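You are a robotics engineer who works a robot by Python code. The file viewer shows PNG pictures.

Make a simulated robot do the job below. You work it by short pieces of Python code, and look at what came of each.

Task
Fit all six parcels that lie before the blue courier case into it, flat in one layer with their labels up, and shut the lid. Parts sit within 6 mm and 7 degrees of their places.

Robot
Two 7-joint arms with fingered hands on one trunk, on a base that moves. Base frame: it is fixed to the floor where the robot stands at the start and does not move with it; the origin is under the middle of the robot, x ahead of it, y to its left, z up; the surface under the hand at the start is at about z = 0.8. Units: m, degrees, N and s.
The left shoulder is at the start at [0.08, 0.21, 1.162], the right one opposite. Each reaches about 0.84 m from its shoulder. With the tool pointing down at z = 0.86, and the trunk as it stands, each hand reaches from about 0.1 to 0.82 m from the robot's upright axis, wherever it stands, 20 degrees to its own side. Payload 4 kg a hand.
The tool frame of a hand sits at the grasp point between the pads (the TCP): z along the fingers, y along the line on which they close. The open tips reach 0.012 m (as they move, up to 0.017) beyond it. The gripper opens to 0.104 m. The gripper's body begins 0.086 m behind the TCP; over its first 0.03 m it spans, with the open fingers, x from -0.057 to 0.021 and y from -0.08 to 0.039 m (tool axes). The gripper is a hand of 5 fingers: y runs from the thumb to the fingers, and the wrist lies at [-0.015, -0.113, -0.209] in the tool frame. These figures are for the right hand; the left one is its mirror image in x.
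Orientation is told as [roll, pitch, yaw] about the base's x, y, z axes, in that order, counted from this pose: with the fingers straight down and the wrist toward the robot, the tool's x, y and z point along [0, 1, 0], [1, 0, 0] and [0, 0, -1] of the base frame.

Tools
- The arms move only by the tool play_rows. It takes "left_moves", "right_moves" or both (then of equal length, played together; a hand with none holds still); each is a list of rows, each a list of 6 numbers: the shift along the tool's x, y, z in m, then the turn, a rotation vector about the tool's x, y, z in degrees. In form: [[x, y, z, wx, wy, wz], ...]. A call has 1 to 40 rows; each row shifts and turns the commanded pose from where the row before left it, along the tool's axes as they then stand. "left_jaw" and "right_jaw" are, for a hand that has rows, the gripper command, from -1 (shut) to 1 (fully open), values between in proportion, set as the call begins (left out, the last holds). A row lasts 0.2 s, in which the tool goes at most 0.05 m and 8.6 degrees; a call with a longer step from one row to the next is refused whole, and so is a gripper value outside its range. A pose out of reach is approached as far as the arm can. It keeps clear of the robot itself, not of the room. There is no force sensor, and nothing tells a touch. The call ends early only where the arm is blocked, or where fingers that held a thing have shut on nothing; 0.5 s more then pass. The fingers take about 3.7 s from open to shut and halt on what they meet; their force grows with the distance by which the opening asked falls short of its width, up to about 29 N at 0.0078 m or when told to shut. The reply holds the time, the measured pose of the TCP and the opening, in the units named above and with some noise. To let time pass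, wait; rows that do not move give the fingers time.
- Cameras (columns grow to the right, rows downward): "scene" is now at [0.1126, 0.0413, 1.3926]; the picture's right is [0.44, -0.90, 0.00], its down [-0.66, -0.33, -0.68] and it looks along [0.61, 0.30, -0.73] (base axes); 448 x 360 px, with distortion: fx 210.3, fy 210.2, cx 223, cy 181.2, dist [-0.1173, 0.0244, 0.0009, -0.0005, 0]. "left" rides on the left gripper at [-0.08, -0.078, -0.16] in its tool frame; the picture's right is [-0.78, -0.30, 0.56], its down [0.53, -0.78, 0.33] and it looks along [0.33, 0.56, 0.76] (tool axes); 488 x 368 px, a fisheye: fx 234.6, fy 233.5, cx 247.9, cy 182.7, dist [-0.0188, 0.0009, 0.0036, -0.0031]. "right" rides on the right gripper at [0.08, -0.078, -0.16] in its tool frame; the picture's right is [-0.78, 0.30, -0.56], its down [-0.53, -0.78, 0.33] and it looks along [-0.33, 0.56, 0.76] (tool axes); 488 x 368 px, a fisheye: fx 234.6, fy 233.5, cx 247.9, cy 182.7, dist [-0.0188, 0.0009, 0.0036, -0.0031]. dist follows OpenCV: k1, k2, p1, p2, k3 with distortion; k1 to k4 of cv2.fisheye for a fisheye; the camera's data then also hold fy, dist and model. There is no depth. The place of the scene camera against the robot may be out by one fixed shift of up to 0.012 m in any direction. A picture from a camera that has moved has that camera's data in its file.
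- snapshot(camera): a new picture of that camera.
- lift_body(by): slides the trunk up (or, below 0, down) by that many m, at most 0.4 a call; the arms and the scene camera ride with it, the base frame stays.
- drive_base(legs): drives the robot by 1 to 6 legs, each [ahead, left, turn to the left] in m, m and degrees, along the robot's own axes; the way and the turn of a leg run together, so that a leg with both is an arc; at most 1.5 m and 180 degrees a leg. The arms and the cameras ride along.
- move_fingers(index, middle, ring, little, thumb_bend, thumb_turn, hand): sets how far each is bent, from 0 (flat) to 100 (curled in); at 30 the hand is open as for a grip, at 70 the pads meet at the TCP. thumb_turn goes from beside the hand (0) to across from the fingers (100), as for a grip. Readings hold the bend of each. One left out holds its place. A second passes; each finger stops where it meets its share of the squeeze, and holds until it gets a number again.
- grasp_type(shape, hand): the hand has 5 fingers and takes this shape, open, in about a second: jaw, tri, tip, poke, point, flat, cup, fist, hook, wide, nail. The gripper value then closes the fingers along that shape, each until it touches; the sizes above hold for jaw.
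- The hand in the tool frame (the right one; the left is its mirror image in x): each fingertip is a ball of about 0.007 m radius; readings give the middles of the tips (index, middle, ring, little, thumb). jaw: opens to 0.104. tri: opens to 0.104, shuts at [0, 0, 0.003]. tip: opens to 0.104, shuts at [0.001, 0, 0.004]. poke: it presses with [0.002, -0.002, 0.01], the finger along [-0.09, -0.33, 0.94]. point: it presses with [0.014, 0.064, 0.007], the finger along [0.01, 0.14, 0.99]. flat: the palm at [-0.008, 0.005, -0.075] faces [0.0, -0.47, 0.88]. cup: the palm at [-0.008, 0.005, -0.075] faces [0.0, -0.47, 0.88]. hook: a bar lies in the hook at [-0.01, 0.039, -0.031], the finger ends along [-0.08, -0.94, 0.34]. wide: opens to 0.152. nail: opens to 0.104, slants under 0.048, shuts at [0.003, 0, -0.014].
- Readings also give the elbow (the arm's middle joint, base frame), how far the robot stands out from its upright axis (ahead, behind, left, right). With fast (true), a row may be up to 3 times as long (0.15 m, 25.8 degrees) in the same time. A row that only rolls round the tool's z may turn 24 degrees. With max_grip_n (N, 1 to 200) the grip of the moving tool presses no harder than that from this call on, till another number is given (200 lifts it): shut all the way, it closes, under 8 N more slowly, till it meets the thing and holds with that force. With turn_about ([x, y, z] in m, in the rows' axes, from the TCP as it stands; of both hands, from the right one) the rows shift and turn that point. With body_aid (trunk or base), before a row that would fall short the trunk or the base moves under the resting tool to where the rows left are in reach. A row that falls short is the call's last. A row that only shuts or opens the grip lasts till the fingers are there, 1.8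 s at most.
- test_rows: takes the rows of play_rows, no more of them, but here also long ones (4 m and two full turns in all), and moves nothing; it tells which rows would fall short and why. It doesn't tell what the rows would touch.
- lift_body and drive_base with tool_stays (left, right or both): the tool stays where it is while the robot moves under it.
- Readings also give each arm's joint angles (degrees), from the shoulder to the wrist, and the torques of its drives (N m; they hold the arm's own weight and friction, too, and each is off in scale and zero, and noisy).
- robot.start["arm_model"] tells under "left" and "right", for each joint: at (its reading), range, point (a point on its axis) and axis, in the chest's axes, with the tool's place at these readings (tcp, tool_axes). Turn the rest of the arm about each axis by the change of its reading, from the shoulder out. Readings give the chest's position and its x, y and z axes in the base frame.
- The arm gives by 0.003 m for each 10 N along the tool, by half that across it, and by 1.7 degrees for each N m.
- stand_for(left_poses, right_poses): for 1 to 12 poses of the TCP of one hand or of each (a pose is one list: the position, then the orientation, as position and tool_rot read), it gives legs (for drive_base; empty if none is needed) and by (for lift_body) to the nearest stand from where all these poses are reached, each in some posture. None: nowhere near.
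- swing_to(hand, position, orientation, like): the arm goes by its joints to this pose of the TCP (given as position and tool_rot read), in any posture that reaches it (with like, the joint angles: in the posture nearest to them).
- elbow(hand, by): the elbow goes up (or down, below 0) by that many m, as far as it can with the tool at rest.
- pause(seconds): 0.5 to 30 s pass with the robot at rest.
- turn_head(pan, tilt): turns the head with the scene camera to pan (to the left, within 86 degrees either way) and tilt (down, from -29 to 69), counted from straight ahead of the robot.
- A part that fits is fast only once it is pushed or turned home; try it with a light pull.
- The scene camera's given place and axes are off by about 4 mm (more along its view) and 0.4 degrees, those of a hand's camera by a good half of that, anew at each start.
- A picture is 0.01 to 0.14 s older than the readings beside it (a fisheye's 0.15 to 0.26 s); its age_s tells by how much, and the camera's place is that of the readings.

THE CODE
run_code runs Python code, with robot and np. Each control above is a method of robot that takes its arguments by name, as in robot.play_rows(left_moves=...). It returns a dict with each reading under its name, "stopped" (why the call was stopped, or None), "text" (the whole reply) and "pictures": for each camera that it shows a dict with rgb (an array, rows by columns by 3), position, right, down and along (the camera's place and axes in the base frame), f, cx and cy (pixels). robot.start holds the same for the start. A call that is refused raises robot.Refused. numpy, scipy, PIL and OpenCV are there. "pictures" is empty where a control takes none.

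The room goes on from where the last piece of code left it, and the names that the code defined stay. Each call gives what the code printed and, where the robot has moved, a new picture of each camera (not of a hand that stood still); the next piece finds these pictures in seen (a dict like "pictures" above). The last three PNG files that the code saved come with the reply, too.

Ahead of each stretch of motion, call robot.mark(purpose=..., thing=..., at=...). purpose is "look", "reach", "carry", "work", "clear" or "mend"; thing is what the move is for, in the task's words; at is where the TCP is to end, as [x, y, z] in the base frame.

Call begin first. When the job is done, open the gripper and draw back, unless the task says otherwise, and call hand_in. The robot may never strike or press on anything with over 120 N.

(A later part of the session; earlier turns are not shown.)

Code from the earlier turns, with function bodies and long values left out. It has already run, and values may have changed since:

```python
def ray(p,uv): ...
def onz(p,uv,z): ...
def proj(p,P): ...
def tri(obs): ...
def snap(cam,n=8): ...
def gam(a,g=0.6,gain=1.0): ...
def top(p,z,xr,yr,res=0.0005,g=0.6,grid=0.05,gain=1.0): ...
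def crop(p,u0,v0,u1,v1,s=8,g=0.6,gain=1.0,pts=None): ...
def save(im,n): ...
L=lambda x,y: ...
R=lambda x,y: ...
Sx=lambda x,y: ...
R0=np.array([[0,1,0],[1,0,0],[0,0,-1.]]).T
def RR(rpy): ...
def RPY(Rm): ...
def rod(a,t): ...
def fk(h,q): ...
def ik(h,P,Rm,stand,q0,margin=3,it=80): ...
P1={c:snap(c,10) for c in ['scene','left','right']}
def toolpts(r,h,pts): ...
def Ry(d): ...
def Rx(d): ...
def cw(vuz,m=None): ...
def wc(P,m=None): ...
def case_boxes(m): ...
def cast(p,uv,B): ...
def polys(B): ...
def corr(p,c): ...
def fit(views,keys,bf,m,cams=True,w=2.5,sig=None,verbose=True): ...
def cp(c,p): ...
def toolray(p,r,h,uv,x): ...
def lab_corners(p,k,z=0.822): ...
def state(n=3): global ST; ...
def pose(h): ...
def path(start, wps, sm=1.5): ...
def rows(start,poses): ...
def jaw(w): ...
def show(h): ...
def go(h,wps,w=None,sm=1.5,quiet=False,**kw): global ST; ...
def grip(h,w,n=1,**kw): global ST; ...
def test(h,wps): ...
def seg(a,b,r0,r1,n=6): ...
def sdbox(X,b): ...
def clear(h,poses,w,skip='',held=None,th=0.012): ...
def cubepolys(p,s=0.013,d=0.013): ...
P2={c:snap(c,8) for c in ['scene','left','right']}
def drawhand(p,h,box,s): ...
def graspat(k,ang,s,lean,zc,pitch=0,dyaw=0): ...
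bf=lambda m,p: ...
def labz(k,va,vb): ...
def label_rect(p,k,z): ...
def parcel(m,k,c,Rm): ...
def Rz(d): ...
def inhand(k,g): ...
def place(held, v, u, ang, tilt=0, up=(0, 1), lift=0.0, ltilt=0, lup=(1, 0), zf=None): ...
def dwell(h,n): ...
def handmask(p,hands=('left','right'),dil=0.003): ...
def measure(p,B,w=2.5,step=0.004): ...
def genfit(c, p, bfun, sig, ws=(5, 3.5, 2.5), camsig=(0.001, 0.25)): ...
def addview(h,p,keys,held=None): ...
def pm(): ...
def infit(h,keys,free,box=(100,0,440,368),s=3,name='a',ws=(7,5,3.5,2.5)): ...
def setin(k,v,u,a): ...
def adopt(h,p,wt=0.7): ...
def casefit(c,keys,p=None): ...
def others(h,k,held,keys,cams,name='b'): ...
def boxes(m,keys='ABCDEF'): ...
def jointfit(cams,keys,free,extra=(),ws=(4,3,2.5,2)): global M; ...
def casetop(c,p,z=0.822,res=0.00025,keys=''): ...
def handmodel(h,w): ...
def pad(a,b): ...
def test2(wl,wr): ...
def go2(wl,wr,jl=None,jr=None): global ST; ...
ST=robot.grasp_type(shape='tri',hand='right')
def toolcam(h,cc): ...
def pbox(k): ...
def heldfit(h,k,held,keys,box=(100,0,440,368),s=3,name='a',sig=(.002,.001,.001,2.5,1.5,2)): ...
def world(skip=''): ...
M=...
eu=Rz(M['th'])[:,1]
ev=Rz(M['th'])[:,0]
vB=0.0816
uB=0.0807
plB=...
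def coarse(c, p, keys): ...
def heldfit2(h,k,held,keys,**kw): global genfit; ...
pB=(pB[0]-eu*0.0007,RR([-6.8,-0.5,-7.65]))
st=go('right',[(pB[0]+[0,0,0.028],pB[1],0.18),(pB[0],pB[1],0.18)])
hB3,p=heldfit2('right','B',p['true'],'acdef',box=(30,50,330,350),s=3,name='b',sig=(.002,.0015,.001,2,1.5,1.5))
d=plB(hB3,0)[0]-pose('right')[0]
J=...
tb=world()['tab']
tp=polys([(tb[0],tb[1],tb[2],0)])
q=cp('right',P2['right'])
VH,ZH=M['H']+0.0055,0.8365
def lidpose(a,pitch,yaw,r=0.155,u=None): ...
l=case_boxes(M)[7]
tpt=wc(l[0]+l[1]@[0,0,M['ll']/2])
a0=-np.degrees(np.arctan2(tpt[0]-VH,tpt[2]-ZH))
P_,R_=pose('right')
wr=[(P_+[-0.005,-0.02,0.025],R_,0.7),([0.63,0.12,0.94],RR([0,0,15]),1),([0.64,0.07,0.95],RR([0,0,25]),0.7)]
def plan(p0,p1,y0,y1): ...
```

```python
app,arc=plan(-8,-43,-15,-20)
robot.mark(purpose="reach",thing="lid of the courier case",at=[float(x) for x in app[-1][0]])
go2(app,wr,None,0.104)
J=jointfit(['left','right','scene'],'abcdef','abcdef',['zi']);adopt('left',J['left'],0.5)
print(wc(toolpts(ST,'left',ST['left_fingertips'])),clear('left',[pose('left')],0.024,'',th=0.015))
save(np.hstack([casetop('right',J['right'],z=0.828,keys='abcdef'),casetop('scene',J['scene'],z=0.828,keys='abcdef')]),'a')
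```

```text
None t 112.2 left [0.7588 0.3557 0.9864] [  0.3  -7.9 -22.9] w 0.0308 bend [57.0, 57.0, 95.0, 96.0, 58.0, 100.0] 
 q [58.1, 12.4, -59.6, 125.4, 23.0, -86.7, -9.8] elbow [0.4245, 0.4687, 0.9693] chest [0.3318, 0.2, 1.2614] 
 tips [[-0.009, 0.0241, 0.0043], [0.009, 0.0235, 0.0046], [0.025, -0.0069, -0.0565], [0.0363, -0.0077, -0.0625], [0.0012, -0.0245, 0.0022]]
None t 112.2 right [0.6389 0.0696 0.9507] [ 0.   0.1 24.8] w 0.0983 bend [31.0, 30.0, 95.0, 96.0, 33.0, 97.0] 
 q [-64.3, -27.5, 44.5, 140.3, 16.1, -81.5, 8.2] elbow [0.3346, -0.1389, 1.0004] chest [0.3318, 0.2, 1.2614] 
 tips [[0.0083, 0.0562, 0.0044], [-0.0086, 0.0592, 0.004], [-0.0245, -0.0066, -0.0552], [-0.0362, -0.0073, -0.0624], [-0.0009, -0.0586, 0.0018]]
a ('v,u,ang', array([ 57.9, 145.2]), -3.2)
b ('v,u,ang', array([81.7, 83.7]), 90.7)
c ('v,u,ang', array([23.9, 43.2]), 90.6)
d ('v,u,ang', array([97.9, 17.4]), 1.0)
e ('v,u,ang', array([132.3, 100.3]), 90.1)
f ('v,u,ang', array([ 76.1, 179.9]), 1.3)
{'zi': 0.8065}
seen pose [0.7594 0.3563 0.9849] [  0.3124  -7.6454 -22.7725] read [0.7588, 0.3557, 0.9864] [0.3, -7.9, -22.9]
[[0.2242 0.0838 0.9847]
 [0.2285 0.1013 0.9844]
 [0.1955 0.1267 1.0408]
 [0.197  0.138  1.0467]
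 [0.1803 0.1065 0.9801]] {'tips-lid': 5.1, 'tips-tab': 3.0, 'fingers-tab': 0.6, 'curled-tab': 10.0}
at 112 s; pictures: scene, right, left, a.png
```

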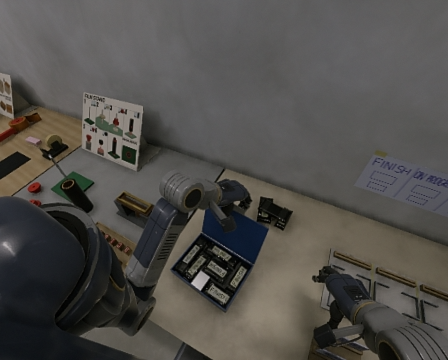

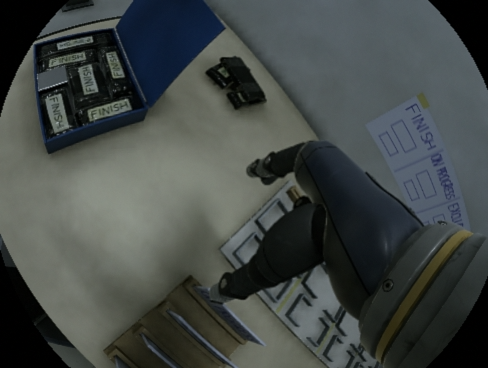

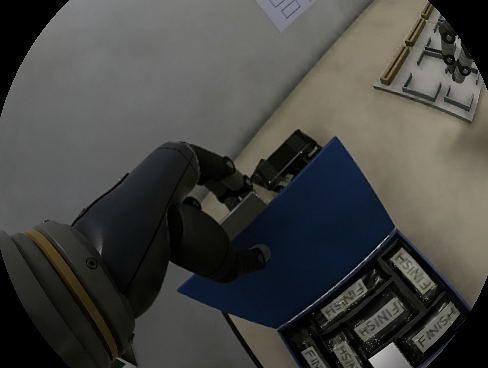

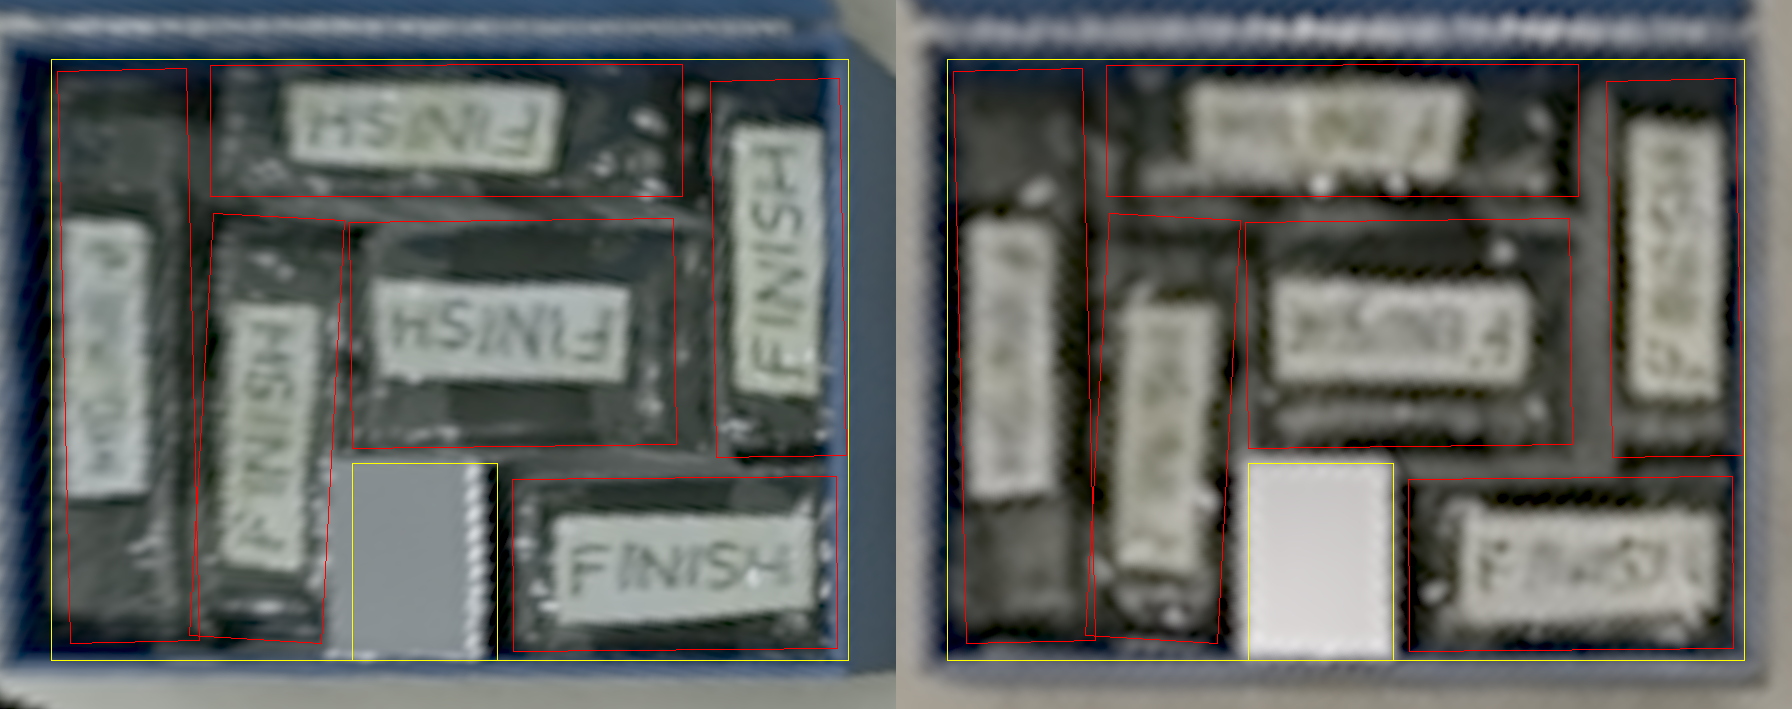

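```python
robot.mark(purpose="work",thing="lid of the courier case",at=[float(x) for x in arc[-1][0]])
go('left',arc,w=0.024,max_grip_n=6)
print(wc(toolpts(ST,'left',ST['left_fingertips'])))
pl=snap('left',6);pr=snap('right',6)
save(crop(pr,0,0,200,190,s=5),'a');save(crop(pl,130,60,440,330,s=3),'b')
```

```text
None t 116.4 left [0.5548 0.3834 0.8397] [ -0.2 -42.7 -27.2] w 0.0247 bend [60.0, 61.0, 95.0, 96.0, 60.0, 100.0] 
 q [63.8, -38.2, 17.9, 98.7, 83.0, -103.5, -121.7] elbow [0.3284, 0.2285, 1.0416] chest [0.3314, 0.2002, 1.2622] 
 tips [[-0.0096, 0.0192, 0.0039], [0.0094, 0.0191, 0.0042], [0.0251, -0.0069, -0.0548], [0.0363, -0.0077, -0.0625], [0.0001, -0.0199, 0.0035]]
[[ 0.0094  0.085   0.8499]
 [ 0.016   0.1028  0.8495]
 [-0.0342  0.1377  0.8752]
 [-0.0359  0.1502  0.8803]
 [-0.0146  0.1039  0.8236]]
at 116 s; pictures: scene, left, a.png, b.png
```

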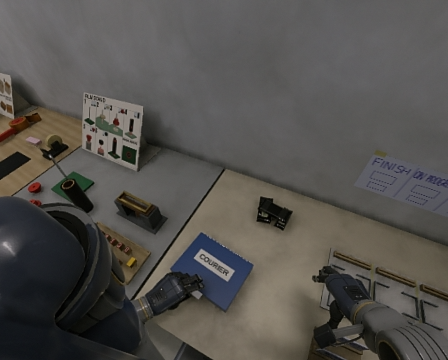

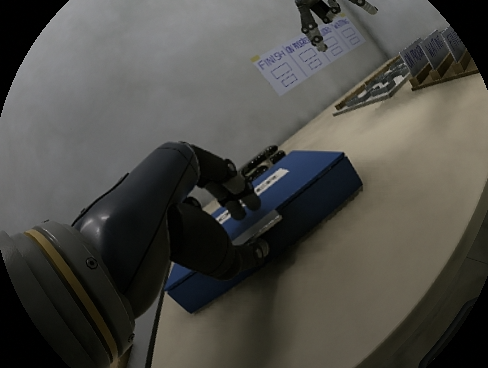

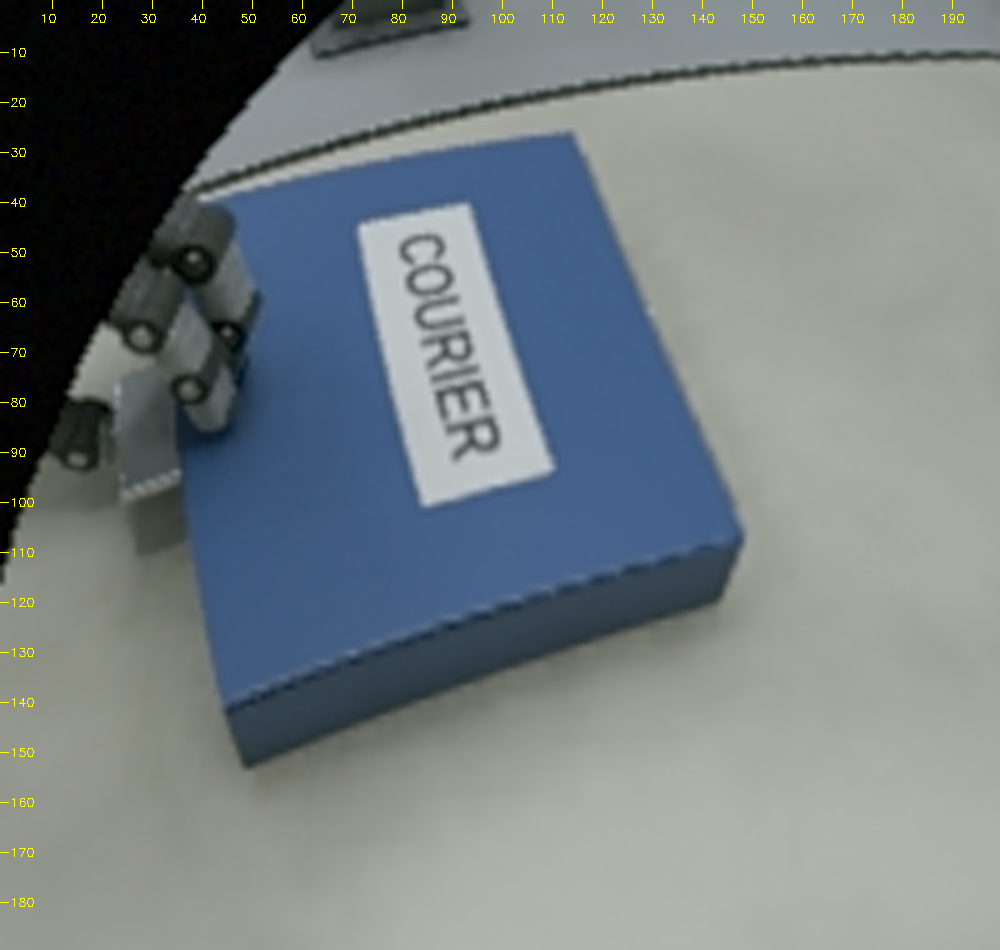

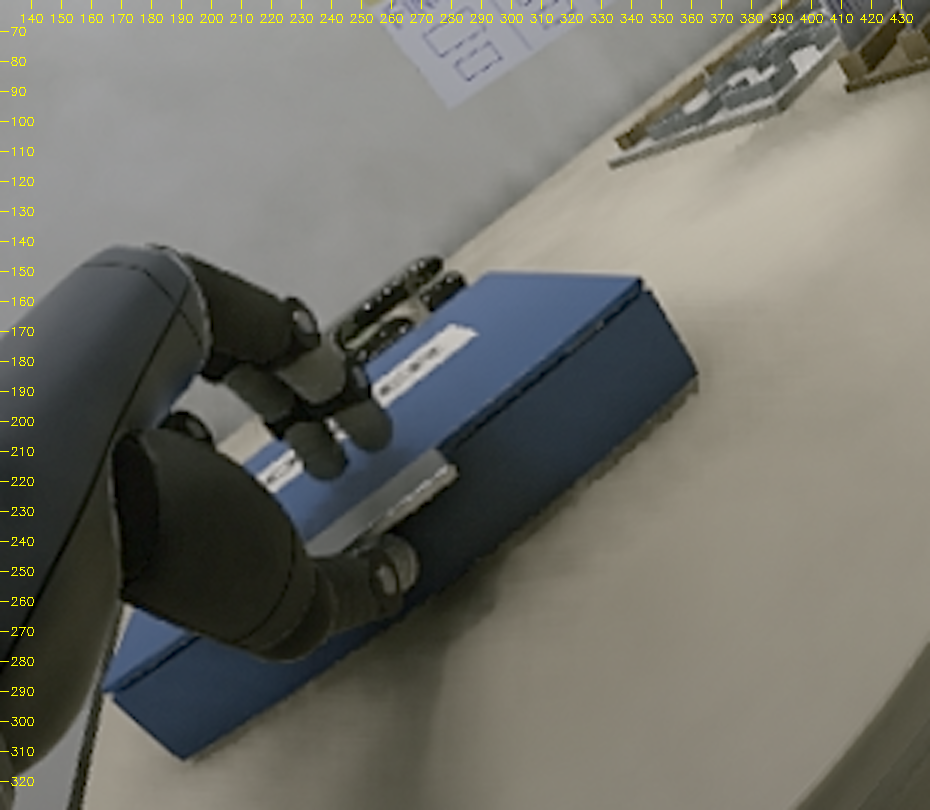

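```python
P_,R_=pose('left');t0=ST['left_joint torques']
robot.mark(purpose="work",thing="lid of the courier case",at=[float(x) for x in P_-[0,0,0.0075]])
go('left',[(P_-[0,0,0.0075],R_,0.07)]);print(np.array(ST['left_joint torques'])-t0)
print(wc(toolpts(ST,'left',ST['left_fingertips'])))
pl2=snap('left',8)
save(np.vstack([np.hstack([crop(q,290,125,380,205,s=7,gain=1.8),crop(q,150,240,240,320,s=7,gain=1.8)]) for q in(pl,pl2)]),'a');save(crop(pl2,130,60,440,330,s=3),'b')
```

```text
None t 117.6 left [0.5541 0.3839 0.835 ] [  0.1 -43.  -27.4] w 0.0259 bend [60.0, 60.0, 95.0, 96.0, 60.0, 100.0] 
 q [63.5, -37.7, 18.0, 97.3, 83.0, -103.4, -122.8] elbow [0.3253, 0.2296, 1.0346] chest [0.3309, 0.2001, 1.2622] 
 tips [[-0.0095, 0.0198, 0.0047], [0.0073, 0.0197, 0.0038], [0.0251, -0.0069, -0.0548], [0.0363, -0.0077, -0.0625], [0.0001, -0.0199, 0.0035]]
[ 0.25 -0.27  0.73 -1.79 -0.9   0.62 -0.01]
[[ 0.0095  0.0851  0.8451]
 [ 0.0146  0.1011  0.8457]
 [-0.0352  0.1381  0.8704]
 [-0.0369  0.1506  0.8755]
 [-0.0153  0.1043  0.8189]]
at 118 s; pictures: scene, left, a.png, b.png
```

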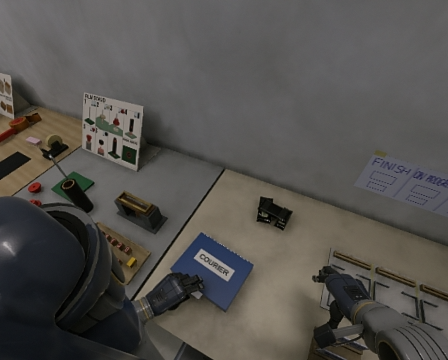

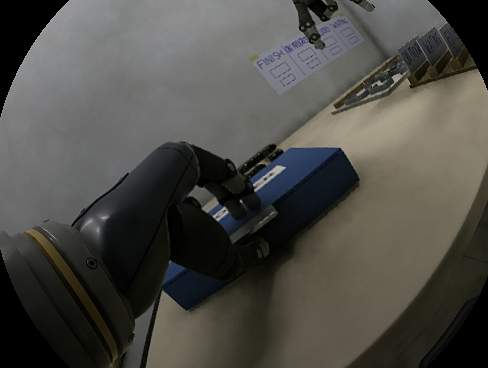

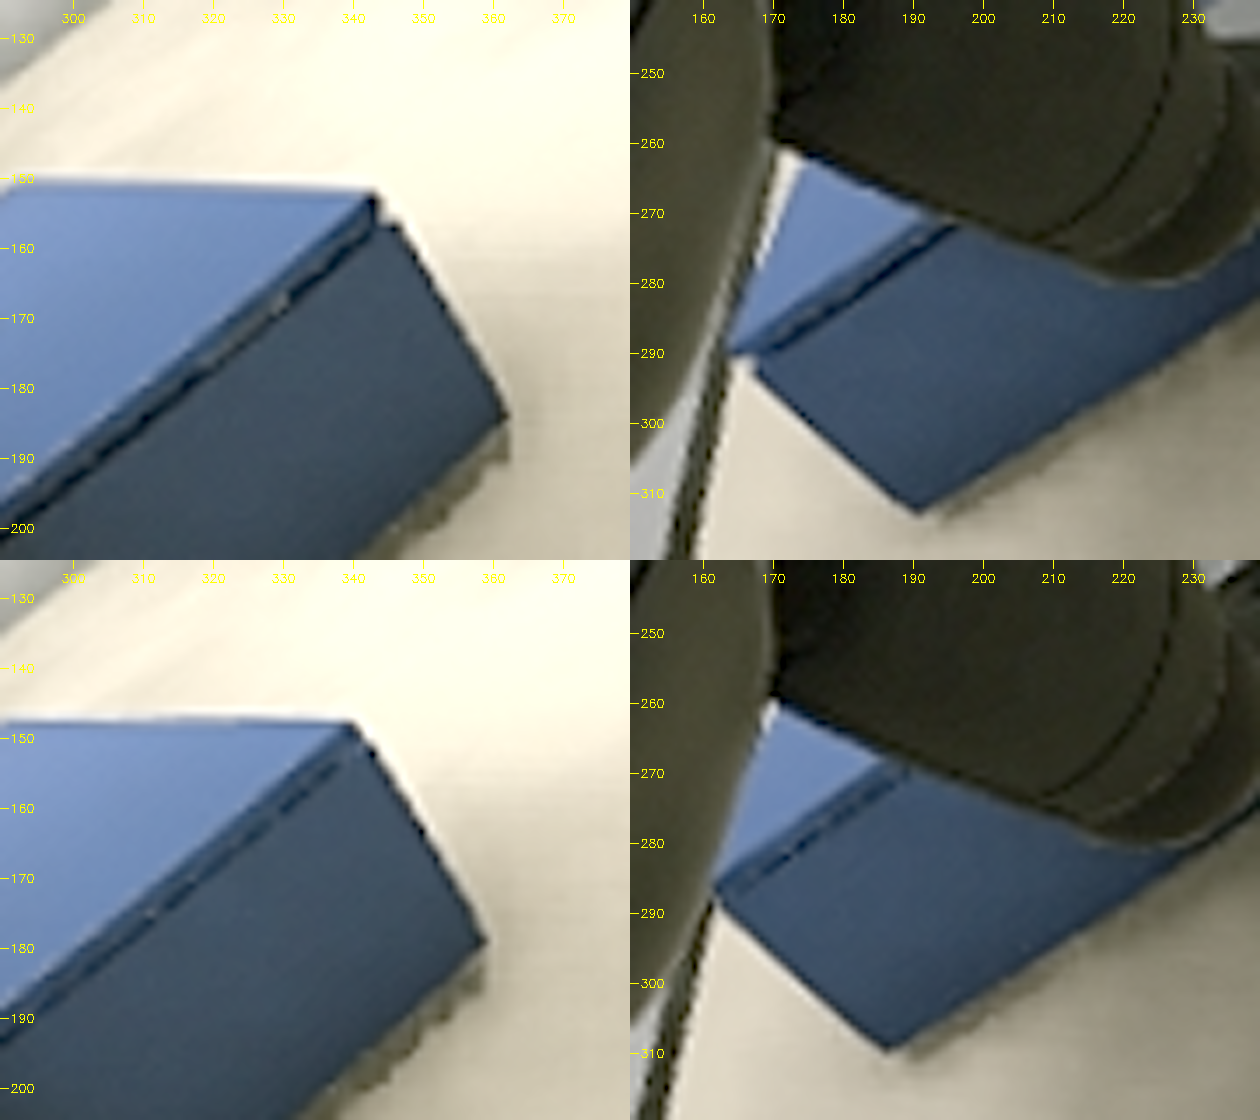

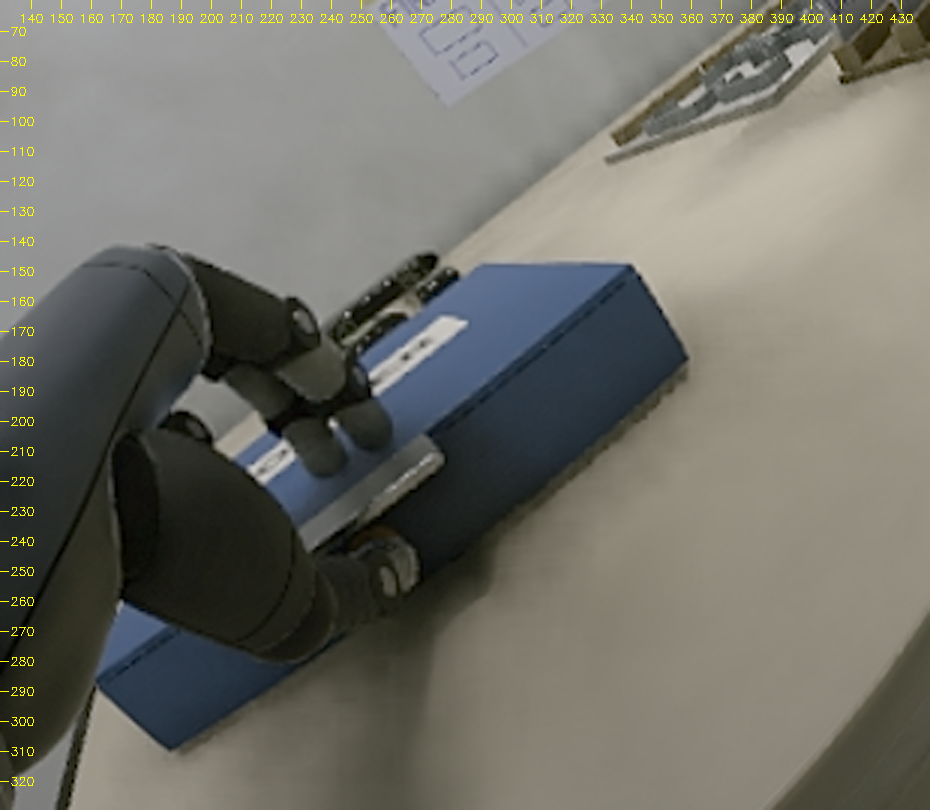

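```python
P_,R_=pose('left')
wp=[(P_-ev*0.001+[0,0,0.005],R_,0.12),(P_-ev*0.024+eu*0.012+[0,0,0.008],R_,0.45),(P_-ev*0.03+eu*0.04+[0,0,0.05],RR([0,-35,-30]),0.7),([0.54,0.49,0.96],RR([0,-15,-35]),0.7)]
s=pose('left');t=robot.test_rows(left_moves=rows(s,path(s,wp)))['text'];print(t)
if t.startswith('every'):
    robot.mark(purpose="clear",thing="lid of the courier case",at=[0.54,0.49,0.96])
    go('left',wp,w=0.104,max_grip_n=200)
    PF={c:snap(c,8) for c in('left','right','scene')}
    m=dict(M);m['la']=-90;m['lo']=0
    save(np.hstack([crop(PF['left'],230,40,450,260,s=4,gain=1.3),crop(PF['right'],0,0,220,220,s=4,gain=1.3)]),'a')
    save(np.hstack([top(cp('scene',q),0.81,(0.42,1.05),(-0.2,0.9),res=0.0013,grid=0.1) for q in(P1['scene'],PF['scene'])]),'b')
    save(np.hstack([crop(pr,30,95,160,165,s=6,gain=1.6),crop(PF['right'],30,95,160,165,s=6,gain=1.6)]),'c')
```

```text
every row is in reach
left fingertips at the last pose, as now bent (base frame): [[0.552, 0.471, 0.958], [0.562, 0.485, 0.958], [0.538, 0.523, 1.008], [0.543, 0.534, 1.015], [0.525, 0.501, 0.949]]
None t 119.9 left [0.5403 0.4888 0.9578] [ -0.4 -14.8 -35.1] w 0.101 bend [31.0, 30.0, 95.0, 96.0, 32.0, 96.0] 
 q [19.4, -19.8, 57.9, 127.7, 76.6, -115.4, -75.9] elbow [0.31, 0.3529, 0.984] chest [0.3313, 0.2012, 1.2617] 
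 tips [[-0.009, 0.0572, 0.0033], [0.0089, 0.0586, 0.0038], [0.0251, -0.0069, -0.0548], [0.0363, -0.0077, -0.0625], [0.0, -0.0603, 0.0024]]
at 120 s; pictures: scene, left, a.png, b.png, c.png
```

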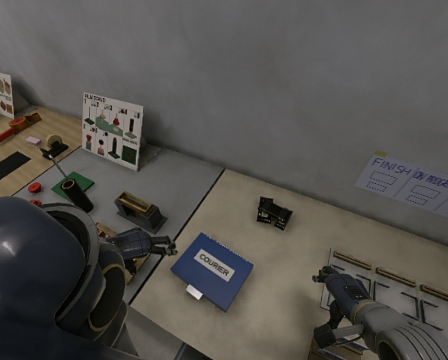

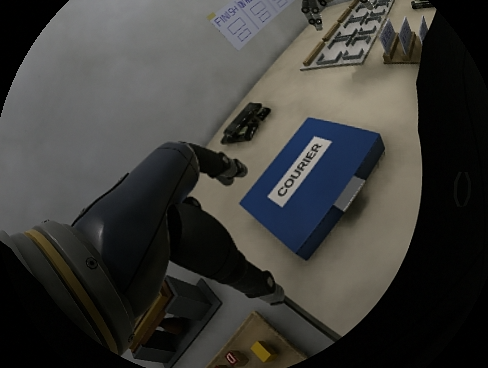

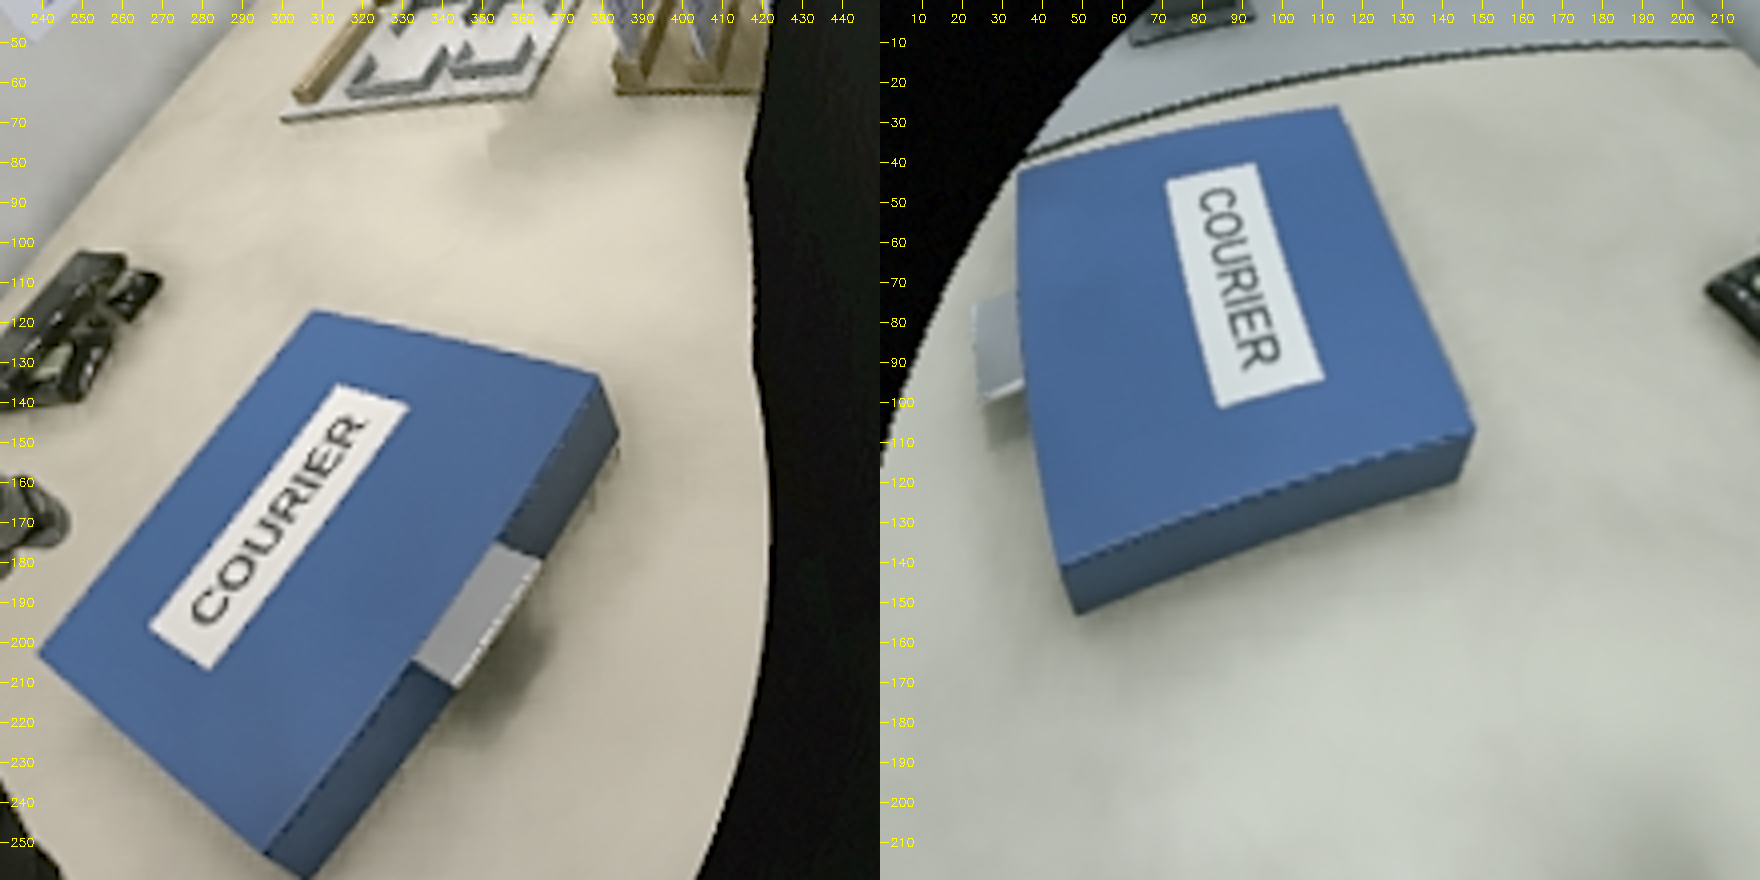

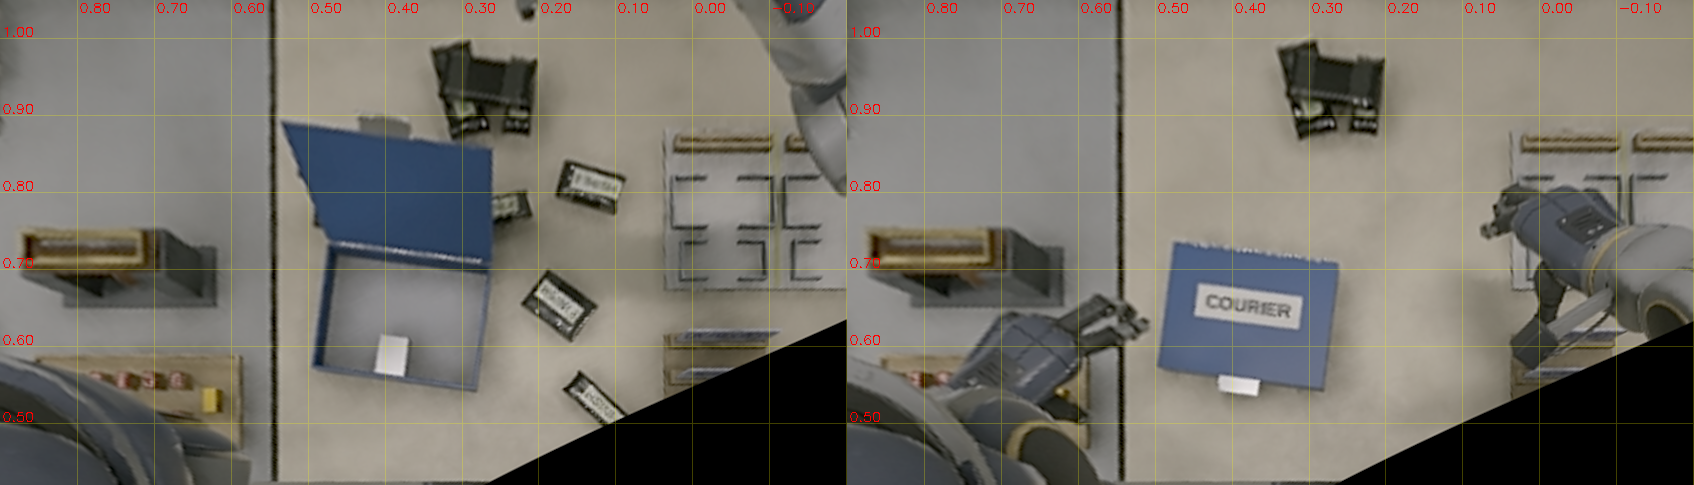

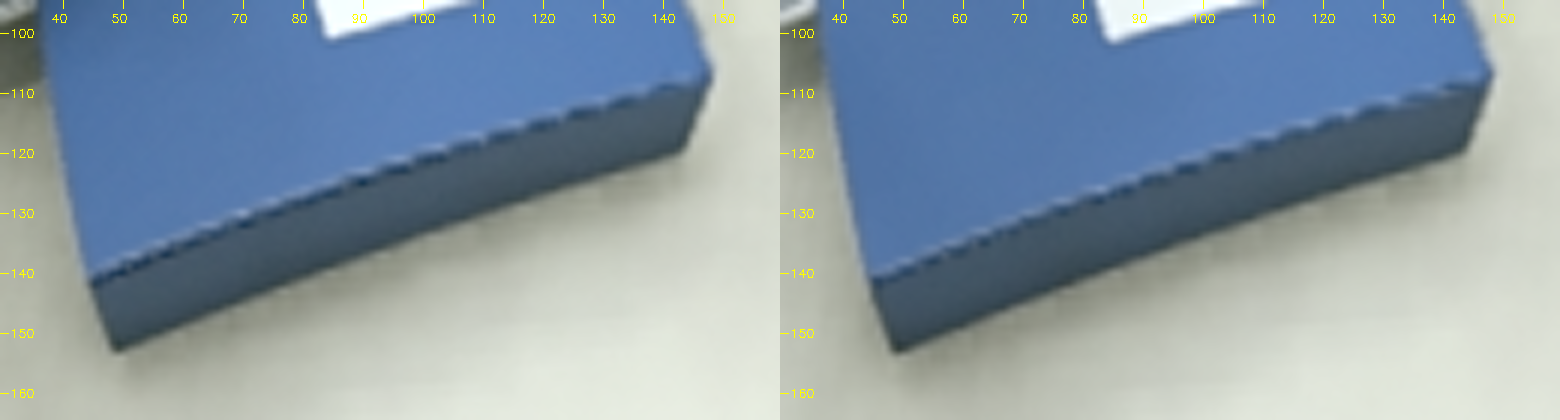

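Request:
hand_in()

```text
Handed in.
```

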